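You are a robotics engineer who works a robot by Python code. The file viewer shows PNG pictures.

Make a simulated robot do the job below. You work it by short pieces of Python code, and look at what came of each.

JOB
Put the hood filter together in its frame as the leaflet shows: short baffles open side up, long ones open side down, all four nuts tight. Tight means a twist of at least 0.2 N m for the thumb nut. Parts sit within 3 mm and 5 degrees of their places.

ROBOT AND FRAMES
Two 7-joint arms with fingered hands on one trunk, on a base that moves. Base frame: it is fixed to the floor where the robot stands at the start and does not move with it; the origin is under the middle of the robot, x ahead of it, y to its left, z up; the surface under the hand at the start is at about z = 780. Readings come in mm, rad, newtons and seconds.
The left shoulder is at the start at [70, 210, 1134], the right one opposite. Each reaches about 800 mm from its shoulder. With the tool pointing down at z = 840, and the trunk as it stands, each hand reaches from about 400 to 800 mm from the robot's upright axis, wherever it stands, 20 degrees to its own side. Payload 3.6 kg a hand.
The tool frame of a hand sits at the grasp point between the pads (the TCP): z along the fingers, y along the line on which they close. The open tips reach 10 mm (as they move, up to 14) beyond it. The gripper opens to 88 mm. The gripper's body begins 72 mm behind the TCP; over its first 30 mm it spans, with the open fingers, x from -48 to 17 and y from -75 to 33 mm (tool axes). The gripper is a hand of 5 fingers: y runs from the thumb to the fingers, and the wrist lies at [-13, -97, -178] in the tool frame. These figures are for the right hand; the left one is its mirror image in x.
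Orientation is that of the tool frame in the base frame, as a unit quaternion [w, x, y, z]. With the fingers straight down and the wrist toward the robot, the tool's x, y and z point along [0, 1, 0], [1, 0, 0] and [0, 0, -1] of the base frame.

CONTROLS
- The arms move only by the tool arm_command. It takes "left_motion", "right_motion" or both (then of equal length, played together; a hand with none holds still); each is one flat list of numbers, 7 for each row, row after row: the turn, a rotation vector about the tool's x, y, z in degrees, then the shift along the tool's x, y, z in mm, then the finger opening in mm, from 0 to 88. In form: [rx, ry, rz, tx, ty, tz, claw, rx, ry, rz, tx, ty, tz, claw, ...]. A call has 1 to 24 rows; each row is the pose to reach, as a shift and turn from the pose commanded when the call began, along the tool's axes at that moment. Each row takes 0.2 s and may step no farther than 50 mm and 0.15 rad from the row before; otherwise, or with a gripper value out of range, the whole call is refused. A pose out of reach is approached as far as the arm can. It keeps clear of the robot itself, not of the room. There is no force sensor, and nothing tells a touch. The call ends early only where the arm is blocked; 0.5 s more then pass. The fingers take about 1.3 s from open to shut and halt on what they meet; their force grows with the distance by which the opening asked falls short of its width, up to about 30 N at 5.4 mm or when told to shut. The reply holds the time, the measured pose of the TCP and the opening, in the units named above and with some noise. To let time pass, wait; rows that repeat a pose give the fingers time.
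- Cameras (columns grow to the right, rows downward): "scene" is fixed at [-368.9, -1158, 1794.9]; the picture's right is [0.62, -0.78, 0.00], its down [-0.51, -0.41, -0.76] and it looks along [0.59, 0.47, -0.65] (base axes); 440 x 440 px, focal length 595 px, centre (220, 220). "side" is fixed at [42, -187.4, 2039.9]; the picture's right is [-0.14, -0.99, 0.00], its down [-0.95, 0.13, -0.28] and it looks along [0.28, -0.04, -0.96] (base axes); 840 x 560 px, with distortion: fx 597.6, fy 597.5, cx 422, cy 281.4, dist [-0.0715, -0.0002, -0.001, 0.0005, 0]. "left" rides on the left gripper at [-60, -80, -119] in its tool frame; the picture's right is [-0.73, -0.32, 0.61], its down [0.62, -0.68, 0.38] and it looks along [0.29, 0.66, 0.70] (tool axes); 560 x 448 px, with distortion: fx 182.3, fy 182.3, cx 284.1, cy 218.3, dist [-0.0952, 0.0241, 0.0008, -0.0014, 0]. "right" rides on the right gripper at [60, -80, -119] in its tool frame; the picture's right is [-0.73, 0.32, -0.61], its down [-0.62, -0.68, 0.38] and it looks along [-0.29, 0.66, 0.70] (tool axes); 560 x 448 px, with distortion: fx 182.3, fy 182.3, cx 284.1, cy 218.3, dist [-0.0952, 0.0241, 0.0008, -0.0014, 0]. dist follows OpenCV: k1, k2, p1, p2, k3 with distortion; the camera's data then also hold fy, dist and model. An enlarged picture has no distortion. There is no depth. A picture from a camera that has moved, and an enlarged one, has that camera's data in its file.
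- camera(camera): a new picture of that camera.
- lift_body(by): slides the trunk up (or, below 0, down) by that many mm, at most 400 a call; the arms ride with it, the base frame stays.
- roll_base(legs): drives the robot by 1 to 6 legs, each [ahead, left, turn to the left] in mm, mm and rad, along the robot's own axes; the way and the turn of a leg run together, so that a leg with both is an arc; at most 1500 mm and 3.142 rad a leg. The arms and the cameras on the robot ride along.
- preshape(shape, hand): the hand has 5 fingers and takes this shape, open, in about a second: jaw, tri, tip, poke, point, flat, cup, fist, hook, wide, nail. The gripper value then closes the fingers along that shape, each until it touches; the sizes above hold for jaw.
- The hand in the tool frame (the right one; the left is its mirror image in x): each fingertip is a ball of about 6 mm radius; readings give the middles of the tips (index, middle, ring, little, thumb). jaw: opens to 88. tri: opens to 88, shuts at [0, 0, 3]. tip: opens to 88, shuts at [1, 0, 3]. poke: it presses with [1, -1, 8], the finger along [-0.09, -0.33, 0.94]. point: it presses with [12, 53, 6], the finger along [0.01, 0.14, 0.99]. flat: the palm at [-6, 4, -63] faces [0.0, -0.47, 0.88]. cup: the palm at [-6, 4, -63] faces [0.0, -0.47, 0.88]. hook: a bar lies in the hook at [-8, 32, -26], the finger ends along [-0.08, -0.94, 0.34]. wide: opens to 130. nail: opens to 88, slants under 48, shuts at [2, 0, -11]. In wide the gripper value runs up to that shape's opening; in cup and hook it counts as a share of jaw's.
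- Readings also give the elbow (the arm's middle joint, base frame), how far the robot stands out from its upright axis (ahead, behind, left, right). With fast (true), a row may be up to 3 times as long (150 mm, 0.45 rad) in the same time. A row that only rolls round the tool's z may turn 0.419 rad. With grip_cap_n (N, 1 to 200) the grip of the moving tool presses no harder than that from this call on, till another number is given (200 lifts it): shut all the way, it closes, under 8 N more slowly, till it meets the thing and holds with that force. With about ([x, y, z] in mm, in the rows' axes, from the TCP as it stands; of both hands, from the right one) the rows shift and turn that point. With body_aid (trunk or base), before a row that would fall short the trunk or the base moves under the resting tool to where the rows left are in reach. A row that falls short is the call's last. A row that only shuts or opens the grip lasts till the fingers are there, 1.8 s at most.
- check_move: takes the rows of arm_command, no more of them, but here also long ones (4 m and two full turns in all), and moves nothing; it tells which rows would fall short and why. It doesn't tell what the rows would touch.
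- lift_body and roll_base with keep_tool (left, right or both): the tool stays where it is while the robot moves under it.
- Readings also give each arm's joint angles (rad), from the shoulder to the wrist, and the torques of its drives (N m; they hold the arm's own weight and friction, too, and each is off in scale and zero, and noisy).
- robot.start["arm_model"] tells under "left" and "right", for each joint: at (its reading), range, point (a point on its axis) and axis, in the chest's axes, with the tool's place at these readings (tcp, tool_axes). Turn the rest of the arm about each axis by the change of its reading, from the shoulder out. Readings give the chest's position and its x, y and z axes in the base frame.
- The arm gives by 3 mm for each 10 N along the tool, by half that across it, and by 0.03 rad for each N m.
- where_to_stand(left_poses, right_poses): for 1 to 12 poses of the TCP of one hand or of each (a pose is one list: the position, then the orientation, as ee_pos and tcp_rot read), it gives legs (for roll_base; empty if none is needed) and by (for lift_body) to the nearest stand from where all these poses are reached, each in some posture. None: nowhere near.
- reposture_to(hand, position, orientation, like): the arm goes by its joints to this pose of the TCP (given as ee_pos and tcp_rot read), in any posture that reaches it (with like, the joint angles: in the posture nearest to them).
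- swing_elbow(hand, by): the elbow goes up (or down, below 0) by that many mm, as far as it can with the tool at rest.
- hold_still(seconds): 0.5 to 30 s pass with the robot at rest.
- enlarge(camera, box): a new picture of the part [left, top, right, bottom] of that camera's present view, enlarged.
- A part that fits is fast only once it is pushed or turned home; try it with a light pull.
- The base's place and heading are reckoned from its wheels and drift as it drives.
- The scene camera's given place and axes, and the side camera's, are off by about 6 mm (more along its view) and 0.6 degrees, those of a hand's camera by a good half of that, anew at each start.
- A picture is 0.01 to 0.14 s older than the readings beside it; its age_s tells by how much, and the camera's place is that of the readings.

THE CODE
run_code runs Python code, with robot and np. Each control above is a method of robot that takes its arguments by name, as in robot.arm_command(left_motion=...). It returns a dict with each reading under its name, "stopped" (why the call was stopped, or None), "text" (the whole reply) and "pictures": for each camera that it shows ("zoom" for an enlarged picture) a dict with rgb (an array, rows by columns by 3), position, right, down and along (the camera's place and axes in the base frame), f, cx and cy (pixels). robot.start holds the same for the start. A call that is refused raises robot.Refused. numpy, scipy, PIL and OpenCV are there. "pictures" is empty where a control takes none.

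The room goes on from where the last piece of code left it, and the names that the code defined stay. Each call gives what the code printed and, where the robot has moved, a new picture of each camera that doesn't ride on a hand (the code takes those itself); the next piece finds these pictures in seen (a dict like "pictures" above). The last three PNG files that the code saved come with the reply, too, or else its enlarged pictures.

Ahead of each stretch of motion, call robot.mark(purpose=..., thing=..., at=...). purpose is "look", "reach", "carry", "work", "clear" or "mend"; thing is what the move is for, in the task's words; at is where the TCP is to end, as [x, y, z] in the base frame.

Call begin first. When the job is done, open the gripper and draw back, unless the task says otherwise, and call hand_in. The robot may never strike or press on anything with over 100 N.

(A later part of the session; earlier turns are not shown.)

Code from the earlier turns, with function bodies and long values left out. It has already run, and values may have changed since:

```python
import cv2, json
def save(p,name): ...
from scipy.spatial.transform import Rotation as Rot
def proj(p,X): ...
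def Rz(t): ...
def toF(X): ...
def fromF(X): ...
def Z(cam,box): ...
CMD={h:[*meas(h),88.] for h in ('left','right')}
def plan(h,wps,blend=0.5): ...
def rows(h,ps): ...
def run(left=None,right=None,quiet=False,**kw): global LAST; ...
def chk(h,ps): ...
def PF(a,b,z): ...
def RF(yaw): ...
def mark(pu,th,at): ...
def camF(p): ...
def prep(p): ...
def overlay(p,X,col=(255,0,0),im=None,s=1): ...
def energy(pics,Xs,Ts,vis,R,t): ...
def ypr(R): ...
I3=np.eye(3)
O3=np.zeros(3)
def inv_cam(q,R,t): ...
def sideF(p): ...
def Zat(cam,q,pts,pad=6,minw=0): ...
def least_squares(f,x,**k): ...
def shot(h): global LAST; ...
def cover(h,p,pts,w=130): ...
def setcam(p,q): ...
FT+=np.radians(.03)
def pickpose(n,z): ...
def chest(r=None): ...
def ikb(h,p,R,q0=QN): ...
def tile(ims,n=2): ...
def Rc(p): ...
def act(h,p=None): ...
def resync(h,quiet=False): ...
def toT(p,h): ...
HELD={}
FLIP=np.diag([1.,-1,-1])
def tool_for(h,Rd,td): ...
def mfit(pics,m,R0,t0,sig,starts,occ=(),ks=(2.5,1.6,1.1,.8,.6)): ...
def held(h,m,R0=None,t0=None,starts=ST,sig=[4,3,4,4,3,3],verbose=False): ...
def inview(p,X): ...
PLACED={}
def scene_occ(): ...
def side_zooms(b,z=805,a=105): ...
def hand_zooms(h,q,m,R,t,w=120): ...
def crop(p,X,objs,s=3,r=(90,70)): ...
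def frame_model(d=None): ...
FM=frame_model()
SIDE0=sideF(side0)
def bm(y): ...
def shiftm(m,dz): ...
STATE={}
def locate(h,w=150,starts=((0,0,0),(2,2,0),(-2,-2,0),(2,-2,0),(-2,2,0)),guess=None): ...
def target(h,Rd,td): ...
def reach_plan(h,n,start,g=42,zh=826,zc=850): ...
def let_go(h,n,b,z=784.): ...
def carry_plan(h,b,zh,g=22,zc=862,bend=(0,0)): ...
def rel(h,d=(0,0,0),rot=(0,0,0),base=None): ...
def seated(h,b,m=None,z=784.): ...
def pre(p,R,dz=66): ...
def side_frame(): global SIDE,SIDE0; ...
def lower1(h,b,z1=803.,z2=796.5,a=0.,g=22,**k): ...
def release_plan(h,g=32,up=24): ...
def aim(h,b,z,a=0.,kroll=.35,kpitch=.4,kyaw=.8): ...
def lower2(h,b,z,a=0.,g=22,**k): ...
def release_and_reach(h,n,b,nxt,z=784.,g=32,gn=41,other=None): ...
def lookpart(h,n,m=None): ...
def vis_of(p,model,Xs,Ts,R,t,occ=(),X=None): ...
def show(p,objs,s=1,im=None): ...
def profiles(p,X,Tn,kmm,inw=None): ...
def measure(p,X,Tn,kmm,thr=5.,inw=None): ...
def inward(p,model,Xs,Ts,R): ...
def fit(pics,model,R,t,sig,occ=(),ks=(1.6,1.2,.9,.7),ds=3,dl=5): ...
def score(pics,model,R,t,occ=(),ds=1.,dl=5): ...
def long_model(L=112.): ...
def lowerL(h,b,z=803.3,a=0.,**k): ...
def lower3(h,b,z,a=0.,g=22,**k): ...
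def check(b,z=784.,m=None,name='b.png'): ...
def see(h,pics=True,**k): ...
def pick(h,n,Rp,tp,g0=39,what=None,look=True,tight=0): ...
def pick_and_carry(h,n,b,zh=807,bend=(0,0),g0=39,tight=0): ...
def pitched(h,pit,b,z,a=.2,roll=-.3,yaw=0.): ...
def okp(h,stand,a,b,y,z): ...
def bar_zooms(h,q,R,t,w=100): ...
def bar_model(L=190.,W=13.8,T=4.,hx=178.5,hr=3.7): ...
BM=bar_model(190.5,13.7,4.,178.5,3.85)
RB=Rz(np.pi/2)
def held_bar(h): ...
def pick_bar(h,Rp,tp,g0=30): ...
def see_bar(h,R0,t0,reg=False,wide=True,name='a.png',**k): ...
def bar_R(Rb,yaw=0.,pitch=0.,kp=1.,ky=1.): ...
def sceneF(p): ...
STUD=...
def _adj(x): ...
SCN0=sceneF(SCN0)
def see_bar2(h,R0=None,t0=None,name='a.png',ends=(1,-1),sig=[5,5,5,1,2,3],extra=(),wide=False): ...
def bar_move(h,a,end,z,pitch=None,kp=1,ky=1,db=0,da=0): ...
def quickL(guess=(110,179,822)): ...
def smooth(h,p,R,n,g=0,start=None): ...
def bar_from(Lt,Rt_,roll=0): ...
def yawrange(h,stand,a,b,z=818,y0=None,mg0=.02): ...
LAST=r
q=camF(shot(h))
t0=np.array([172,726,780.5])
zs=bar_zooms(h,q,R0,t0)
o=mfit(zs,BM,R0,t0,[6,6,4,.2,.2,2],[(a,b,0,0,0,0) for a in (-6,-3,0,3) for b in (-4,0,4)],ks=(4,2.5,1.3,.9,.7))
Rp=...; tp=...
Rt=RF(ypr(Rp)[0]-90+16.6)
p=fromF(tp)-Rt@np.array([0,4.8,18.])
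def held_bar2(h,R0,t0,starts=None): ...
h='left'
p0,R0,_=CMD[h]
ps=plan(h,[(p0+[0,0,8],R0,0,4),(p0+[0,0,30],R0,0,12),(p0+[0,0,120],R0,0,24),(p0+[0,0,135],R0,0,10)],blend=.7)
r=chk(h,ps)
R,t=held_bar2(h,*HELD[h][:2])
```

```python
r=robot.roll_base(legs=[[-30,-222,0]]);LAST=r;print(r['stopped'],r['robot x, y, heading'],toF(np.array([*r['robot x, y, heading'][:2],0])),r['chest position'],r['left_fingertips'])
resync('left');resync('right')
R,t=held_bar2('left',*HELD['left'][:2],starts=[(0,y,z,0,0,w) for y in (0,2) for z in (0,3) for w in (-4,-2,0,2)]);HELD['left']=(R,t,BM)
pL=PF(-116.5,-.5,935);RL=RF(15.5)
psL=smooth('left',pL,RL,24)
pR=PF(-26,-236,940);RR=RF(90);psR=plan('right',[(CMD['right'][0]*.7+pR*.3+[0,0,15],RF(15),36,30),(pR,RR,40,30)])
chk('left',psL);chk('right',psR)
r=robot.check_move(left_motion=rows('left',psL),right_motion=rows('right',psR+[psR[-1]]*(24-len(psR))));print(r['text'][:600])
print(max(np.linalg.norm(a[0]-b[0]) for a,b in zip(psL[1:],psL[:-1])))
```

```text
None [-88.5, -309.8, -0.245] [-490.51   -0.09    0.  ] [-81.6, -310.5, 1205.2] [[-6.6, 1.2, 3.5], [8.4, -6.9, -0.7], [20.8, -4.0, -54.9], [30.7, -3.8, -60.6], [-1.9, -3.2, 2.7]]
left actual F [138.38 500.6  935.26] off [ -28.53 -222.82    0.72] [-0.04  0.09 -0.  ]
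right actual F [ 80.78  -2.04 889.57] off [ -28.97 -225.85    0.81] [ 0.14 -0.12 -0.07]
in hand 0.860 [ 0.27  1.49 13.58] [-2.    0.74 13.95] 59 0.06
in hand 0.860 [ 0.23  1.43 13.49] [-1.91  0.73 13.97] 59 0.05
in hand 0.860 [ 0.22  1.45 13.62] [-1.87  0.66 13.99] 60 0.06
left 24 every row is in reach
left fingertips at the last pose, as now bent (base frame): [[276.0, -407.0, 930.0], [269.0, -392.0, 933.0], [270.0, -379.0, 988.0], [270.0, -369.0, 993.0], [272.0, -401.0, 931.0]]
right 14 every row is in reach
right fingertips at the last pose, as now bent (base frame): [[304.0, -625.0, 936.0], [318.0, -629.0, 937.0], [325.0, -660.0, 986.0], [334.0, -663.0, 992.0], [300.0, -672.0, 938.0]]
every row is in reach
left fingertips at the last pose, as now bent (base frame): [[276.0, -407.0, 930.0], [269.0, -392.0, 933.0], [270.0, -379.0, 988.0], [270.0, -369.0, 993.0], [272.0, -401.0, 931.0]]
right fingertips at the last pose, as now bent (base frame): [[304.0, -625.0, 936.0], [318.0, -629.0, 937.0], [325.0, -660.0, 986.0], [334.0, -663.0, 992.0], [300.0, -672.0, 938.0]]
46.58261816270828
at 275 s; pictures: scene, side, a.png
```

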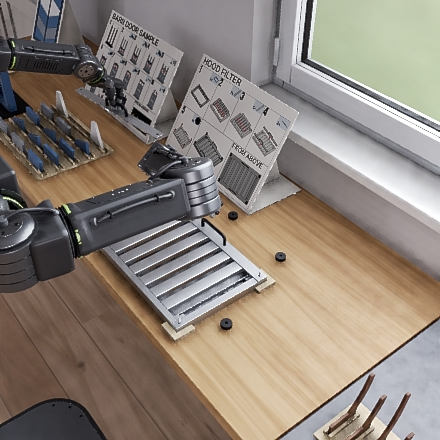

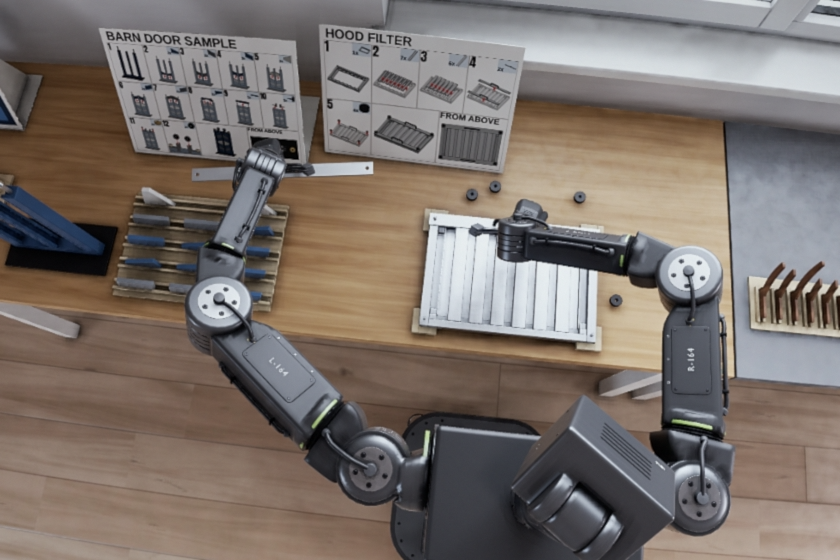

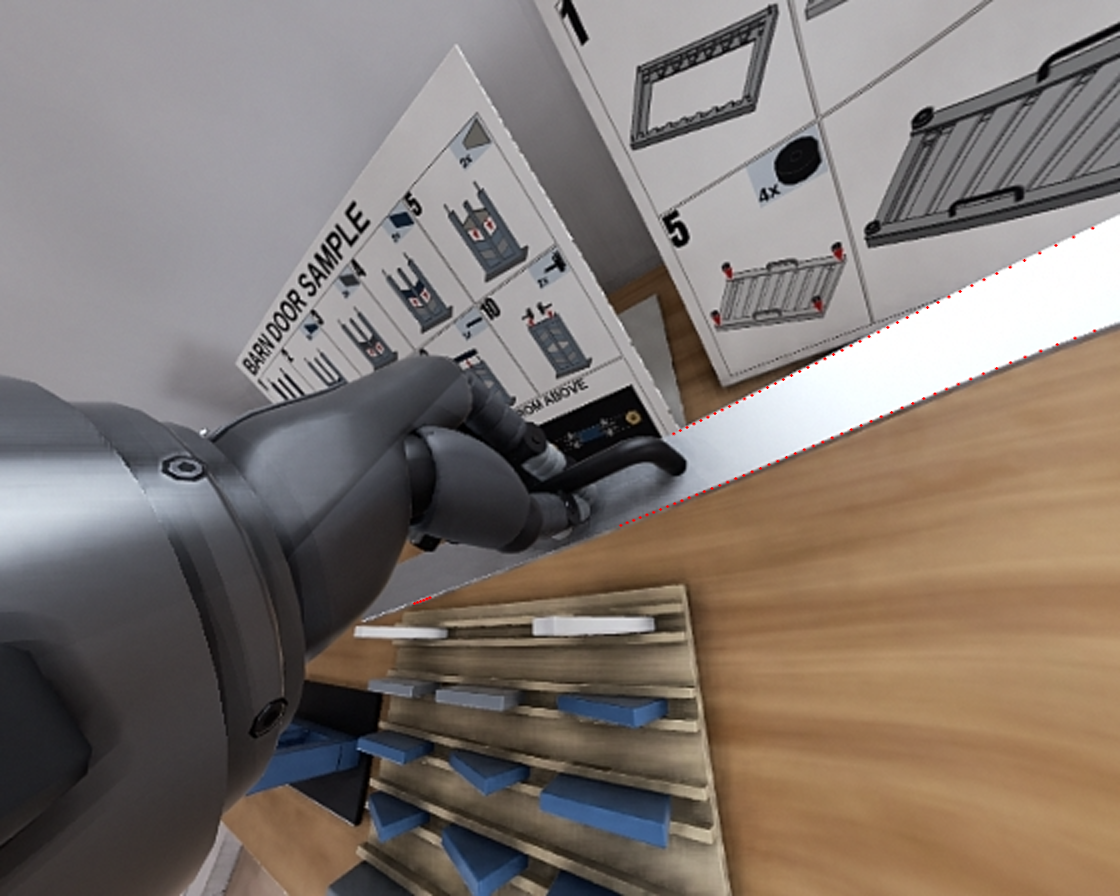

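```python
psL=smooth('left',PF(-116,-.5,935),RF(14),24)
mark('carry','handle bar',PF(-116,0,817))
run(left=psL,right=psR)
r=robot.lift_body(by=-88);LAST=r;print(r['stopped'],r['chest position'],r['left_fingertips'],r['left_joint angles'],r['right_joint angles'])
resync('left');resync('right')
R,t=held_bar2('left',*HELD['left'][:2],starts=[(0,y,z,0,0,w) for y in (0,2) for z in (0,3) for w in (-4,-2,0,2)]);HELD['left']=(R,t,BM)
save(cv2.resize(shot('right')['rgb'],(1120,896)),'b.png')
```

```text
left t 280.9 F [-116.51    0.75  932.4 ] err [-0.2   1.33 -2.6 ] [-0.24 -0.08 -0.04] w 0.0 q [ 1.98 -0.   -2.21  2.25  1.07 -1.34  2.6 ]
right t 280.9 F [ -24.16 -235.65  939.1 ] err [ 1.87 -0.1  -0.9 ] [ 0.33 -0.16 -0.09] w 40.3 q [ 1.64  1.12 -1.93  1.76  2.18 -0.95 -1.23]
None [-82.1, -312.5, 1115.5] [[-7.4, -1.3, 3.6], [8.5, -6.0, -0.5], [20.8, -4.0, -54.9], [30.7, -3.8, -60.6], [0.2, -2.5, 2.3]] [1.986, -0.002, -2.215, 2.248, 1.079, -1.34, 2.597] [1.646, 1.115, -1.934, 1.756, 2.185, -0.953, -1.227]
left actual F [-116.82    0.36  847.45] off [ -0.82   0.86 -87.55] [-0.2  -0.02  0.03]
right actual F [ -25.15 -233.42  852.33] off [  0.85   2.58 -87.67] [ 0.16 -0.1  -0.12]
in hand 0.788 [ 0.34  1.89 13.56] [-2.02  1.03 16.19] 57 0.05
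in hand 0.788 [ 0.38  1.96 13.71] [-2.03  0.96 16.22] 57 0.06
in hand 0.788 [ 0.32  1.88 13.55] [-2.03  1.02 16.19] 56 0.05
at 283 s; pictures: scene, side, a.png, b.png
```

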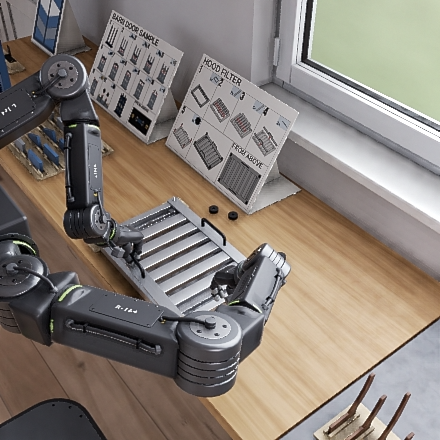

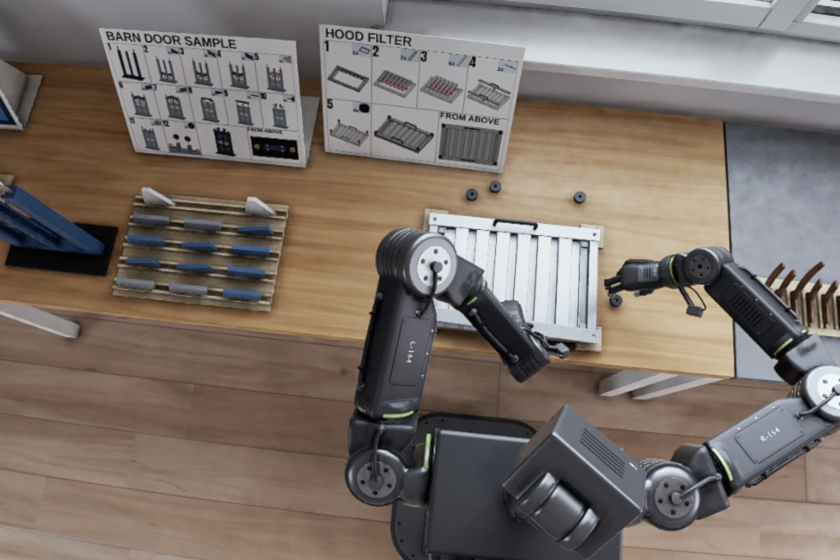

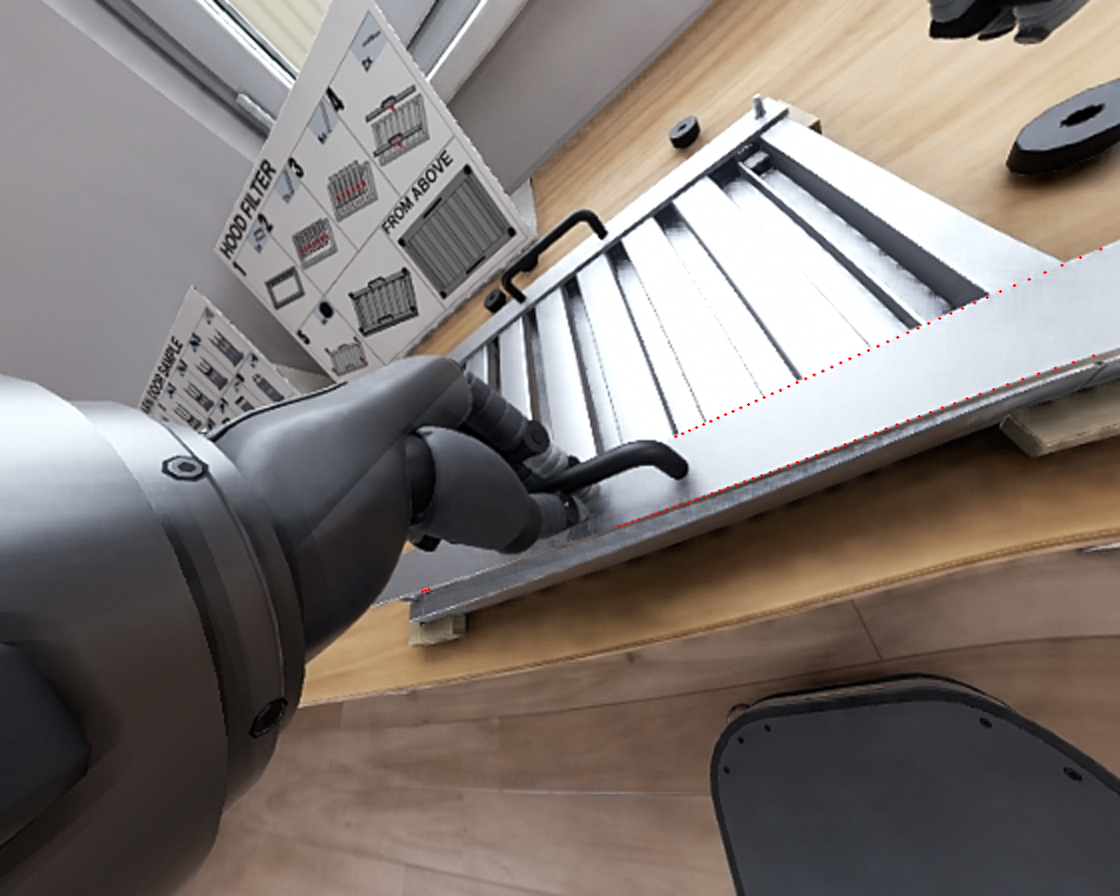

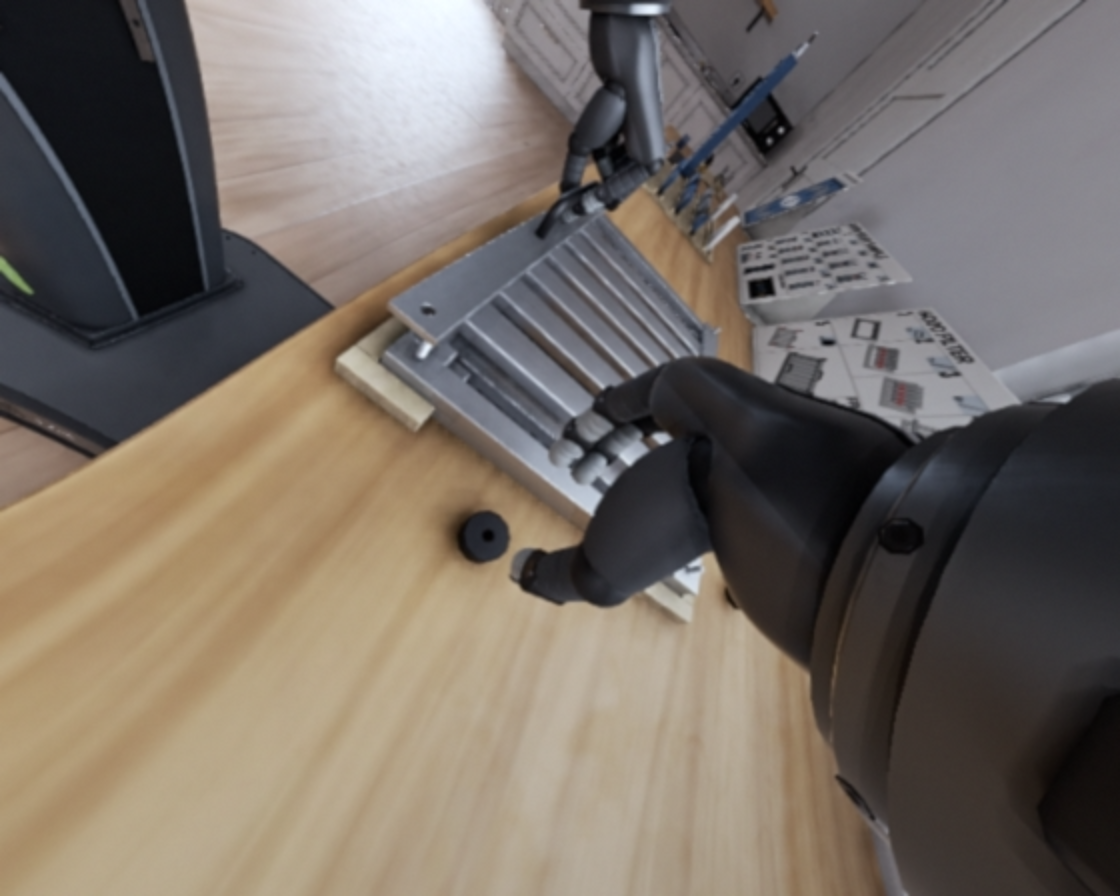

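```python
P,Rt=act('left');Pl,Rl=toF(P),Rz(FT).T@Rt;R0,t0=Rl@HELD['left'][0],Pl+Rl@HELD['left'][1];print(t0,np.degrees(Rot.from_matrix(R0@RB.T).as_rotvec()))
PLACED['bar2tmp']=(BM,R0,t0)
SR=locate('right',guess=(0,0,0),starts=((0,0,0),(2,2,0),(-2,-2,0),(2,-2,0),(-2,2,0),(0,4,0),(0,-4,0)))
del PLACED['bar2tmp']
qR=SR['q']
zr=[setcam(Zat('right',qR,[X]),qR) for X in ([-114,-170,820],[-114,-40,830],[-114,178,825])]
ims=[overlay(z,np.array(list(STUD.values())),(0,255,0),show(z,[(FM,I3,O3),(BM,R0,t0)],s=1),1) for z in zr]
save(tile(ims,3),'a.png')
sz=[sideF(Zat('side',SIDE0,[t0+R0@[s*120,0,4]])) for s in (1,-1)]
save(tile([overlay(z,np.array(list(STUD.values())),(0,255,0),show(z,[(BM,R0,t0)]),1) for z in sz]),'b.png')
cz=[sceneF(Zat('scene',SCN0,[t0+R0@[s*140,0,-5]])) for s in (1,0)]
save(tile([overlay(z,np.array(list(STUD.values())),(0,255,0),show(z,[(BM,R0,t0)],s=2),2) for z in cz]),'c.png')
```

```text
[-115.07    1.1   833.89] [ 1.06 -1.9  -2.16]
frame: scores [0.69 0.54 0.54 0.53 0.52 0.42 0.37] shift [-0.69 -1.9  -0.93] rot [-0.05  0.08 -0.25] 244 0.23
at 283 s; pictures: a.png, b.png, c.png
```

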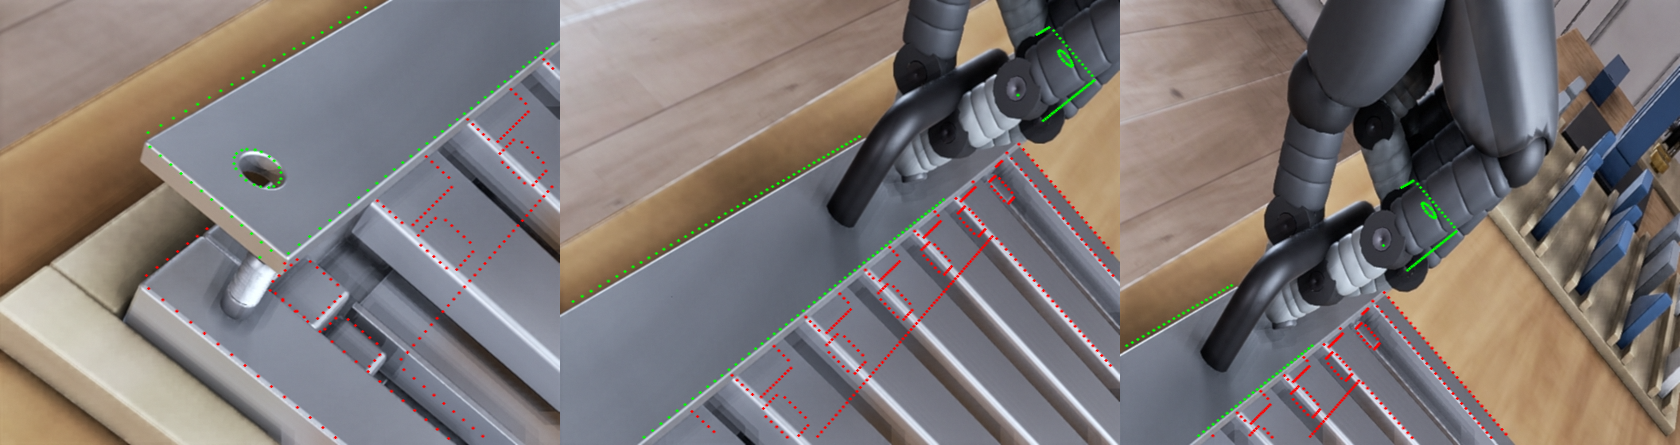

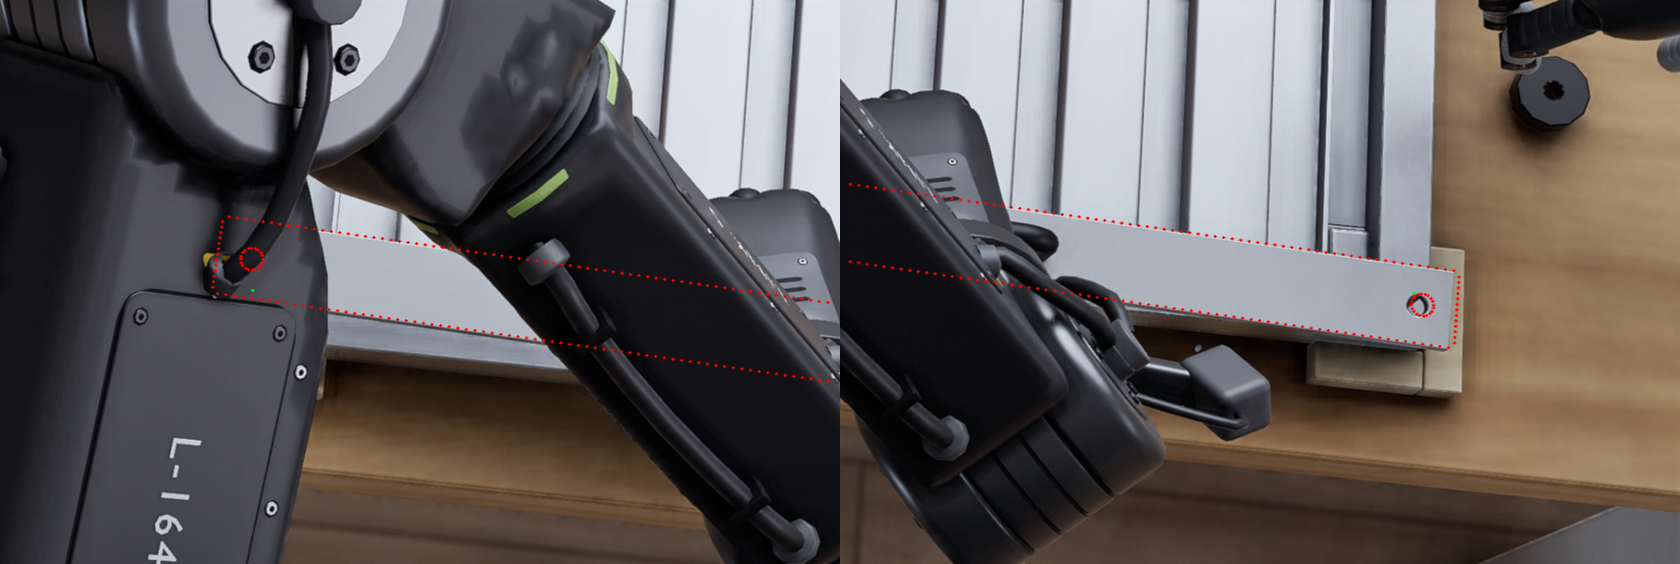

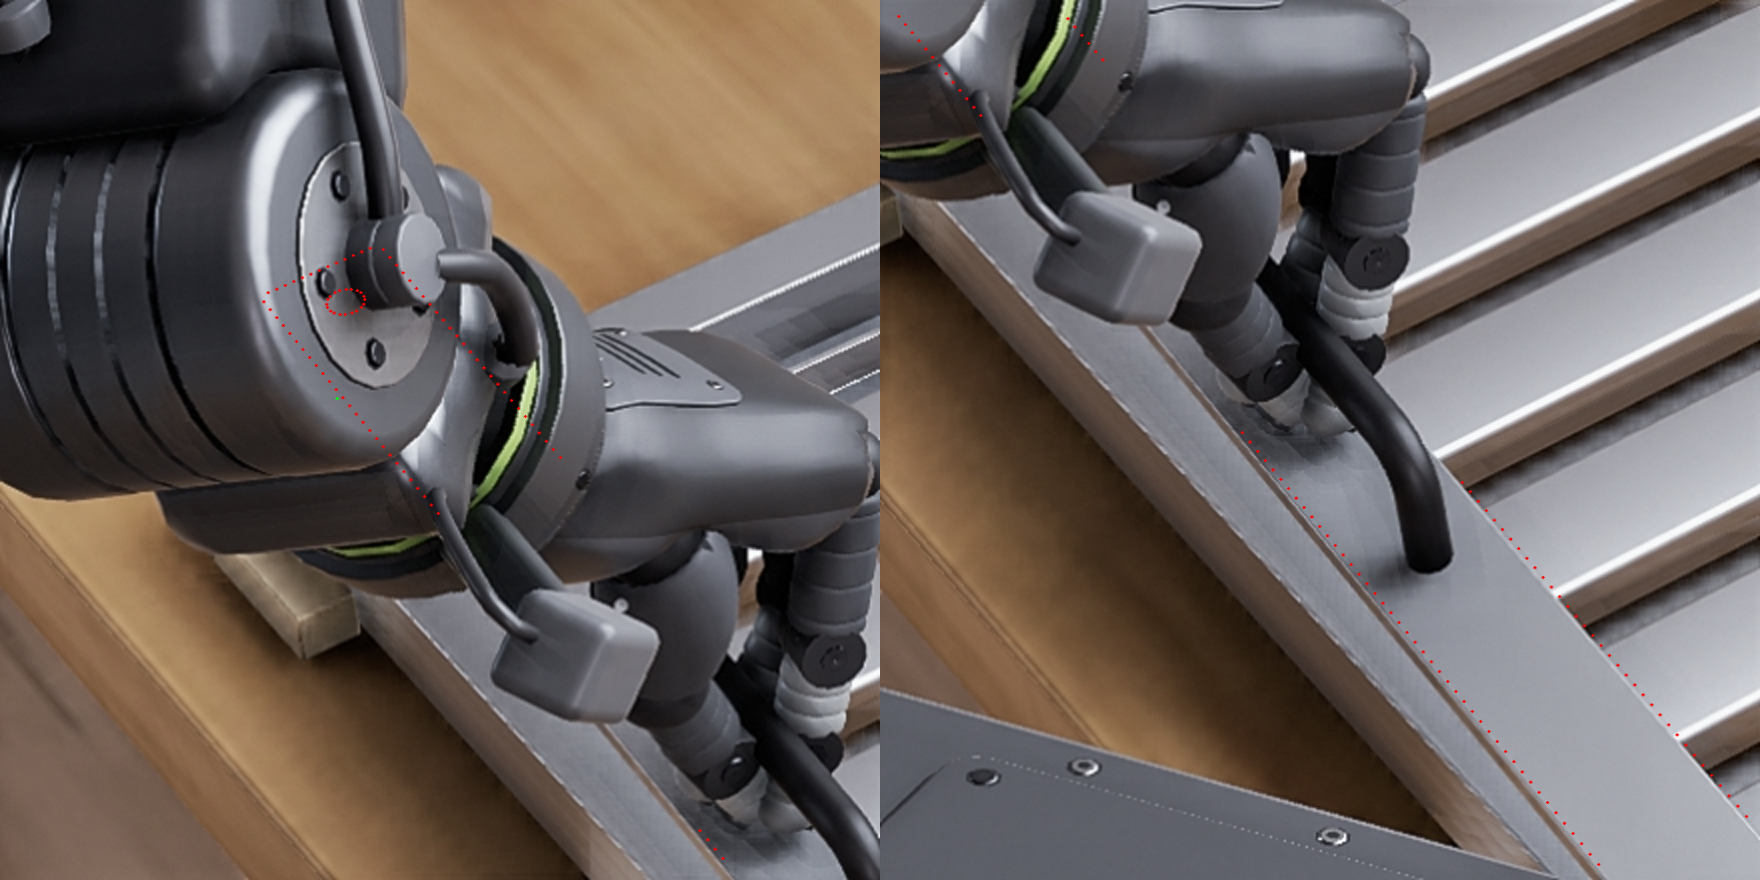

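```python
def rule3(p,X,T_,C):
    x=X[:,0]
    if p['cam']=='side': return (x<-85)|((x>100)&(x<150))
    if p['cam']=='right': return (x<-5)|((x<140)&(X[:,1]<0)&(x>60))
    return (x<-20)&(x>-110)
BM3=(BM[0],BM[1],rule3,BM[3])
def see_bar3(name='a.png',wide=False,R0=None,t0=None):
    h='left';P,Rt=act(h);P,Rt=toF(P),Rz(FT).T@Rt
    if R0 is None: R0,t0=Rt@HELD[h][0],P+Rt@HELD[h][1]
    PLACED['tmp']=(BM,R0,t0);qR=locate('right',guess=STATE['right']['shift'],starts=((0,0,0),(1.5,1.5,0),(-1.5,-1.5,0),(1.5,-1.5,0),(-1.5,1.5,0)))['q'];del PLACED['tmp']
    zr=[setcam(Zat('right',qR,[X]),qR) for X in ([-114,-170,815],[-114,-40,825])]
    sz=[sideF(Zat('side',SIDE0,[t0+R0@[s*120,0,4]])) for s in (1,-1)];cz=[sceneF(Zat('scene',SCN0,[t0+R0@[-50,0,0]]))]
    st=[(0,0,0,0,0,0)]+[(a,b,z,r,0,y) for a,b,z,r,y in ((2,0,0,0,0),(-2,0,0,0,0),(0,2.5,0,0,0),(0,-2.5,0,0,0),(0,0,2.5,0,0),(0,0,-2.5,0,0),(0,0,0,0,.7),(0,0,0,0,-.7),(0,0,0,.8,0),(0,0,0,-.8,0))]
    if wide: st+=[(0,0,z,r,0,y) for r in (-1.5,0,1.5) for y in (-2,0,2) for z in (-3,3)]
    o=mfit(sz+zr+cz,BM3,R0,t0,[5,5,5,3,2,3],st,ks=(3.5,2.2,1.5,1.1,.8,.6));sc,R,t,inf=o[0]
    STATE[h]=dict(P=P,R=Rt,Rb=R,tb=t,sz=sz,zr=zr);HELD[h]=(Rt.T@R,Rt.T@(t-P),BM)
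    print('bar',t,'rot',np.degrees(Rot.from_matrix(R@RB.T).as_rotvec()),'| hand',HELD[h][1],np.degrees(Rot.from_matrix(HELD[h][0]@FLIP.T).as_rotvec()),'| scores',np.array([k[0] for k in o[:5]]),inf['n'],inf['med'],inf['sd'])
    print('holes (underside) L',t+R@[178.5,0,0],'R',t+R@[-178.5,0,0])
    ims=[]
    for z,X,k in ((sz[0],[140,0,0],4),(sz[1],[-178.5,0,0],8),(zr[1],[-40,0,0],2),(zr[0],[-178.5,0,-5],3)):
        u,v=proj(z,t+R@X)[0];im=show(z,[(BM3,R,t)],s=k);im=overlay(z,np.array(list(STUD.values())),(0,255,0),im,k)
        im=cv2.copyMakeBorder(im,400,400,400,400,0);u=int(np.clip(u*k,0,im.shape[1]-800))+400;v=int(np.clip(v*k,0,im.shape[0]-800))+400;ims.append(im[v-240:v+240,u-300:u+300])
    save(tile(ims),name);return R,t
see_bar3(wide=True)
```

```text
frame: scores [0.66 0.66 0.54 0.54 0.53] shift [-1.96 -0.02 -2.12] rot [0.12 0.22 0.14] 239 0.22
bar [-114.64    2.82  830.6 ] rot [ 0.46 -2.64 -2.27] | hand [ 1.92  2.72 16.84] [-2.69  0.33 16.3 ] | scores [0.56 0.56 0.56 0.56 0.56] 201 0.14 [0.16 0.05 0.23 0.07 0.5  0.02]
holes (underside) L [-107.62  181.18  832.18] R [-121.66 -175.53  829.02]
at 283 s; pictures: a.png
```

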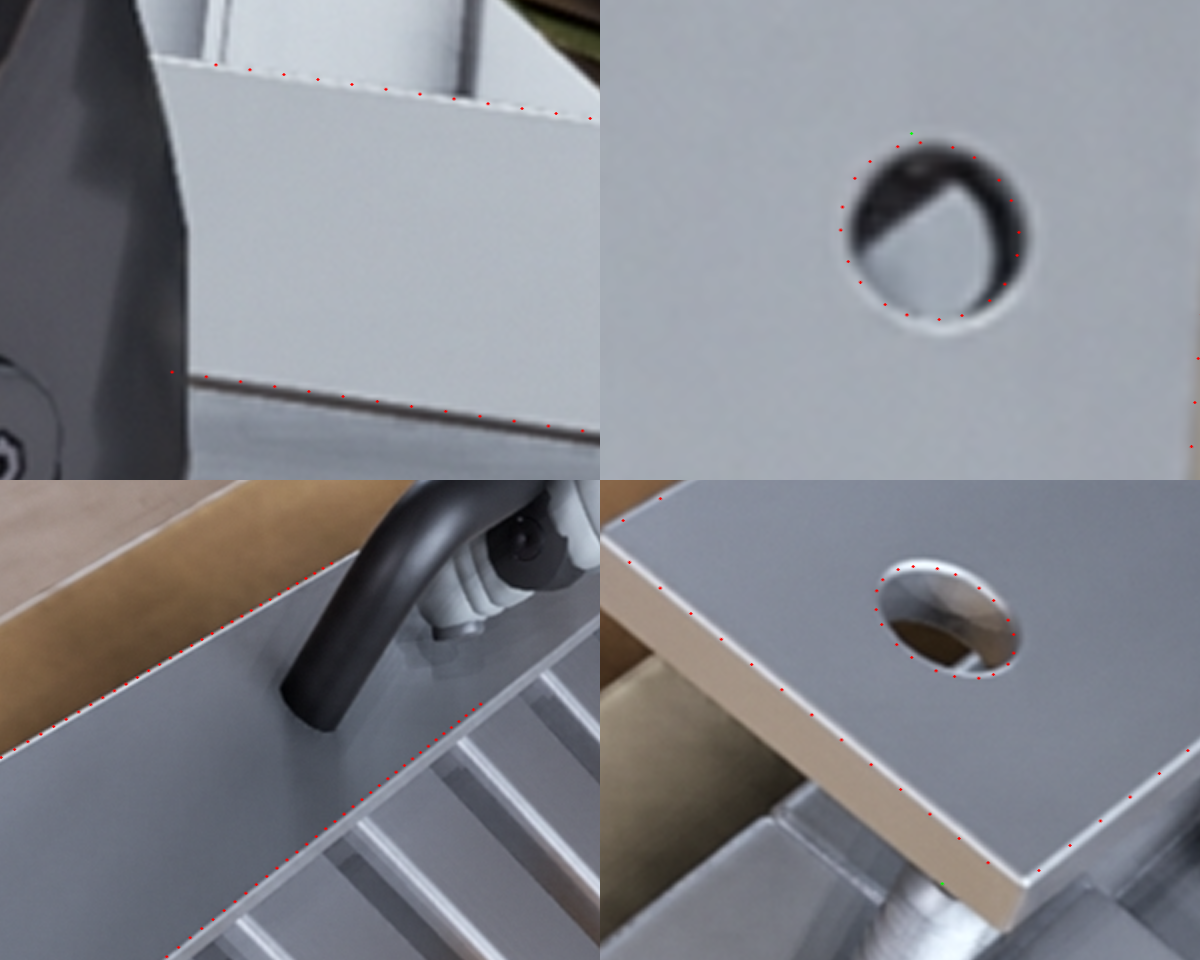

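```python
h='left';p,R=bar_move(h,-114.3,-1,821.,pitch=1.1,db=.2);print(toF(p)-toF(CMD[h][0]))
ps=smooth(h,p,R,9);run(left=ps+[ps[-1]]*2);print(LAST['left_fingertips']);see_bar3()
```

```text
[ 0.44 -2.91 -6.2 ]
left t 285.1 F [-116.23   -2.48  838.5 ] err [ 0.16  0.04 -2.75] [ 0.04 -0.11 -0.05] w 0.0 q [ 1.96 -0.03 -2.22  2.21  1.1  -1.36  2.62]
[[-7.7, 0.5, 3.1], [8.5, -6.0, -0.5], [20.8, -4.0, -54.9], [30.7, -3.8, -60.6], [0.2, -2.5, 2.3]]
frame: scores [0.67 0.66 0.66 0.66 0.65] shift [-1.19 -0.51 -2.11] rot [ 0.14  0.41 -0.11] 199 0.27
bar [-114.26   -0.43  824.24] rot [ 1.23 -3.8   1.47] | hand [ 0.69  1.28 15.29] [-3.56  0.25 14.67] | scores [0.58 0.58 0.58 0.58 0.58] 187 0.06 [0.14 0.05 0.22 0.08 0.42 0.02]
holes (underside) L [-118.98  177.97  827.92] R [-109.54 -178.83  820.56]
at 285 s; pictures: scene, side, a.png
```

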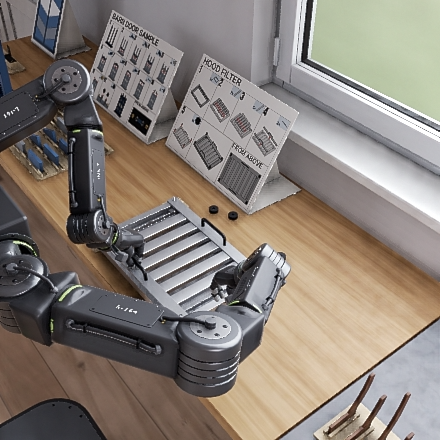

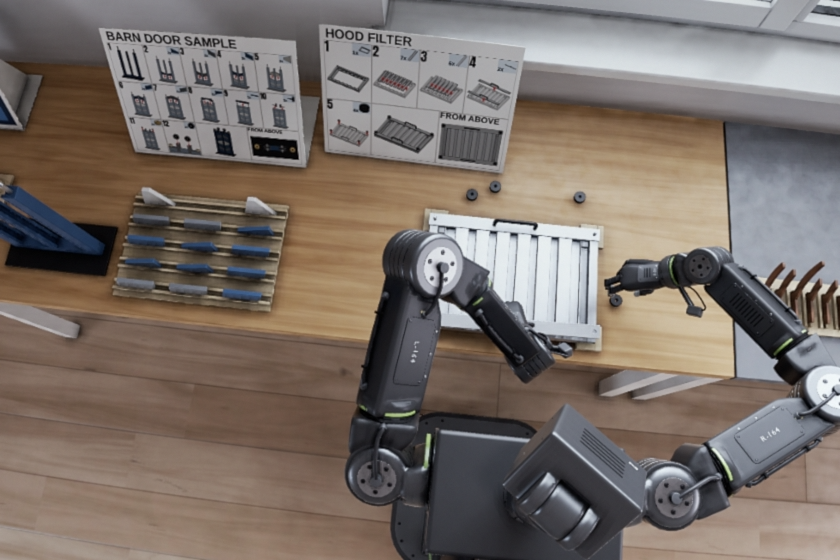

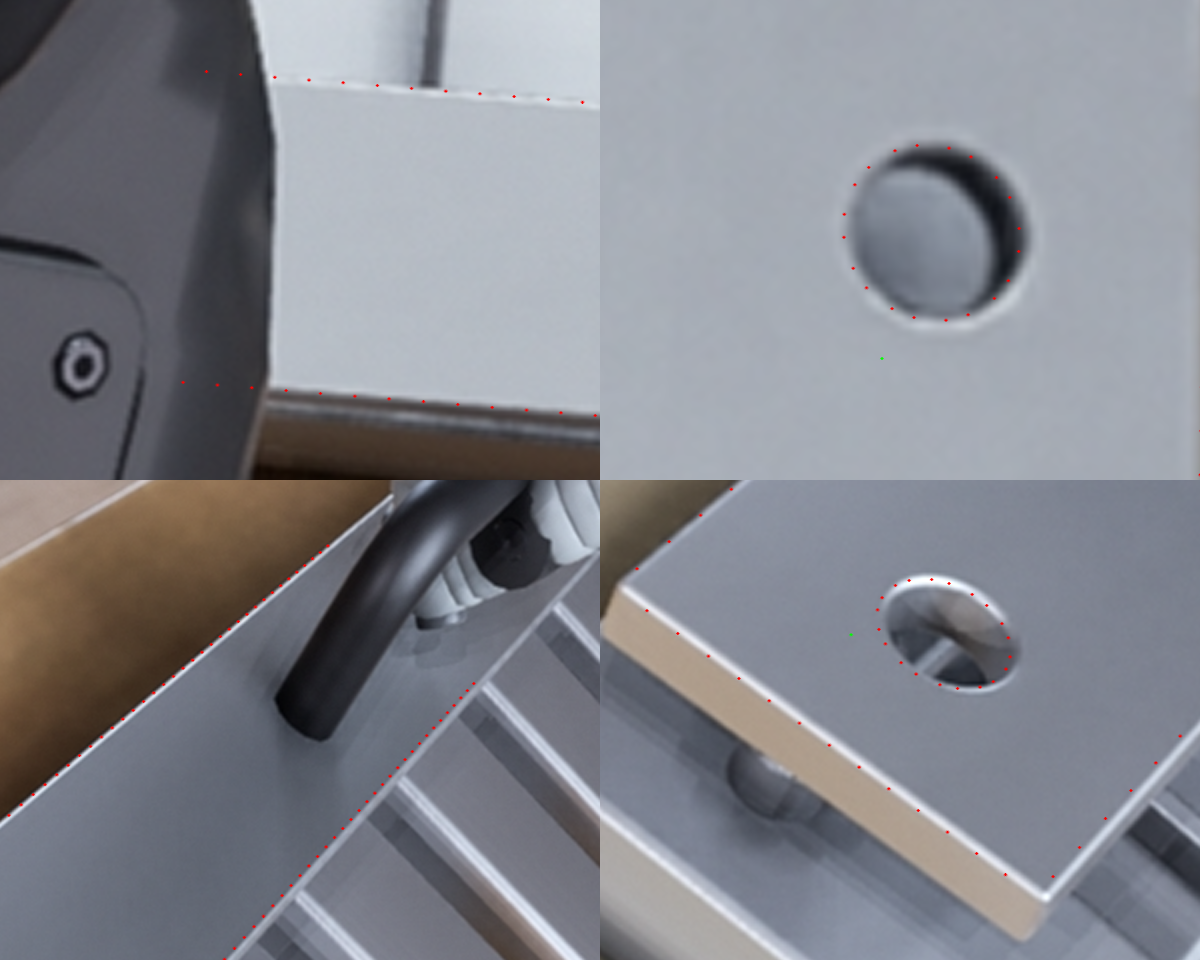

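```python
h='left';p,R=rel(h,(0,.45,-1.2),(0,0,-1.25));ps=smooth(h,p,R,8)
p2,R2=rel(h,(0,0,-3),(.5,0,-.1),base=ps[-1]);ps+=smooth(h,p2,R2,5,start=ps[-1])
run(left=ps+[ps[-1]]);print(LAST['left_fingertips']);see_bar3()
```

```text
left t 288.0 F [-115.36   -3.5   836.3 ] err [ 0.66 -1.6  -0.75] [ 0.04 -0.31 -0.16] w 0.0 q [ 1.94 -0.02 -2.21  2.21  1.08 -1.38  2.59]
[[-6.9, -0.3, 2.7], [8.5, -6.0, -0.5], [20.8, -4.0, -54.9], [30.7, -3.8, -60.6], [0.2, -2.5, 2.3]]
frame: scores [0.67 0.66 0.66 0.65 0.63] shift [ 0.04 -2.26 -0.51] rot [-0.09  0.23  0.  ] 211 0.21
bar [-114.94    0.67  823.26] rot [ 3.84 -2.99  0.31] | hand [ 2.4   2.58 13.34] [-3.06  2.51 14.48] | scores [0.55 0.55 0.55 0.55 0.55] 193 0.14 [0.13 0.06 0.23 0.08 0.41 0.03]
holes (underside) L [-116.2   178.76  835.2 ] R [-113.68 -177.43  811.32]
at 288 s; pictures: scene, side, a.png
```

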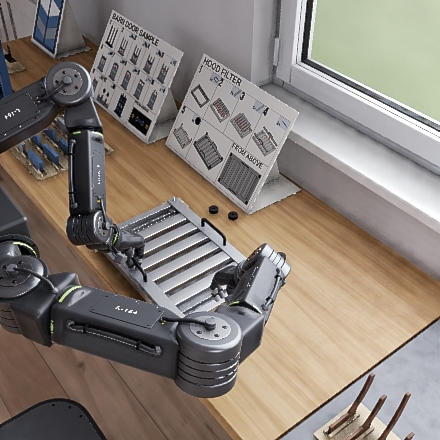

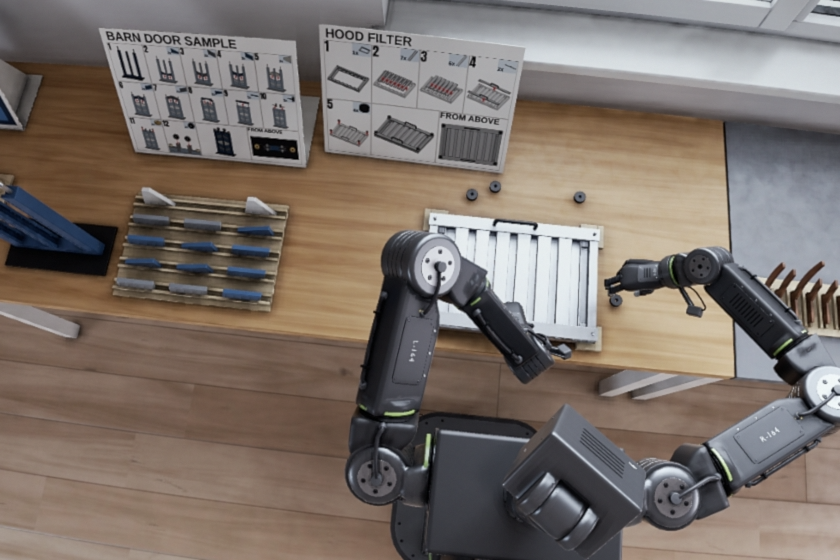

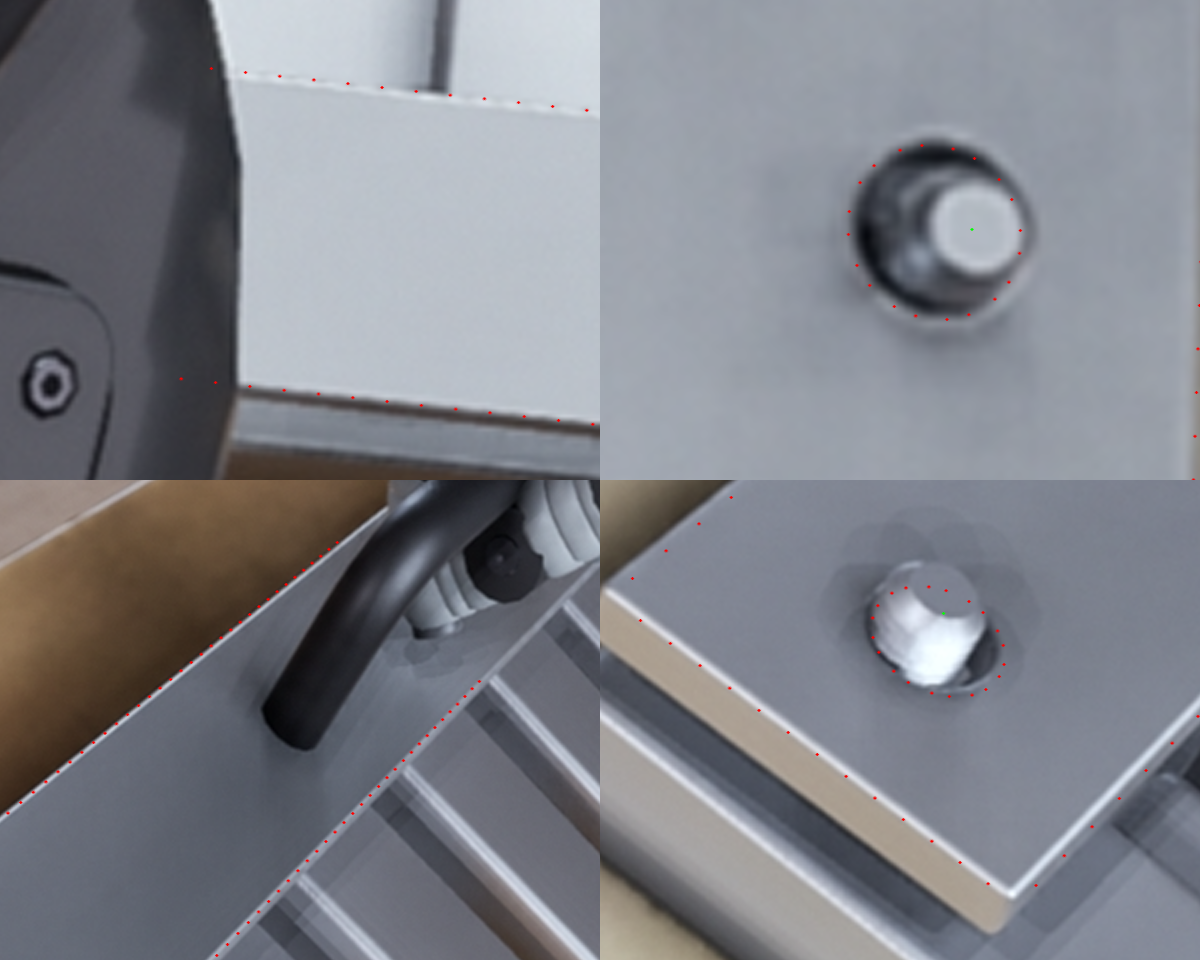

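```python
h='left';p,R=rel(h,(0,0,-8),(-1.9,0,0));ps=smooth(h,p,R,8)
run(left=ps+[ps[-1]]);print(LAST['left_fingertips']);see_bar3(R0=Rot.from_rotvec(np.radians([.4,-3,0])).as_matrix()@RB,t0=np.array([-114.3,.3,813.]),wide=True)
R,t=held_bar2('left',*HELD['left'][:2],starts=[(0,y,z,0,w,0) for y in (0,2) for z in (0,3) for w in (-1,0,1)])
q=camF(shot('left'));save(cv2.resize(Zat('left',q,[STUD['NL']])['rgb'],(1120,890)),'b.png')
see_bar3(R0=Rot.from_rotvec(np.radians([.4,-3,0])).as_matrix()@RB,t0=np.array([-114.3,.3,813.]),wide=True,name='c.png')
```

```text
left t 290.3 F [-115.79   -1.75  827.1 ] err [ 0.66  0.2  -1.95] [ 0.42 -0.13 -0.32] w 0.0 q [ 1.92 -0.01 -2.23  2.22  1.03 -1.37  2.61]
[[-7.1, 1.4, 3.0], [8.5, -6.0, -0.5], [20.8, -4.0, -54.9], [30.7, -3.8, -60.6], [0.2, -2.5, 2.3]]
frame: scores [0.67 0.67 0.66 0.62 0.62] shift [ 0.   -2.79 -0.14] rot [-0.16  0.28 -0.05] 204 0.23
bar [-115.08    0.37  813.79] rot [ 1.57 -2.82 -0.01] | hand [ 1.62  0.91 14.12] [-3.04  1.81 14.81] | scores [0.61 0.61 0.61 0.61 0.61] 202 0.12 [0.14 0.06 0.23 0.08 0.45 0.02]
holes (underside) L [-115.16  178.8   818.67] R [-114.99 -178.06  808.9 ]
in hand 0.743 [ 1.19 -1.31  8.92] [-3.84  0.48 15.05] 47 0.03
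in hand 0.742 [ 1.11 -1.05  9.53] [-4.07  0.28 15.11] 48 0.02
in hand 0.739 [ 1.57  2.6  14.32] [-2.92  1.62 14.6 ] 54 0.04
frame: scores [0.67 0.67 0.63 0.62 0.61] shift [-0.02 -2.96  0.03] rot [-0.18  0.25 -0.04] 203 0.22
bar [-115.04    0.39  813.7 ] rot [ 1.53 -2.88 -0.01] | hand [ 1.62  0.94 14.21] [-3.1   1.76 14.81] | scores [0.61 0.61 0.61 0.61 0.61] 200 0.11 [0.13 0.06 0.22 0.08 0.43 0.02]
holes (underside) L [-115.13  178.82  818.46] R [-114.96 -178.05  808.94]
at 290 s; pictures: scene, side, a.png, b.png, c.png
```

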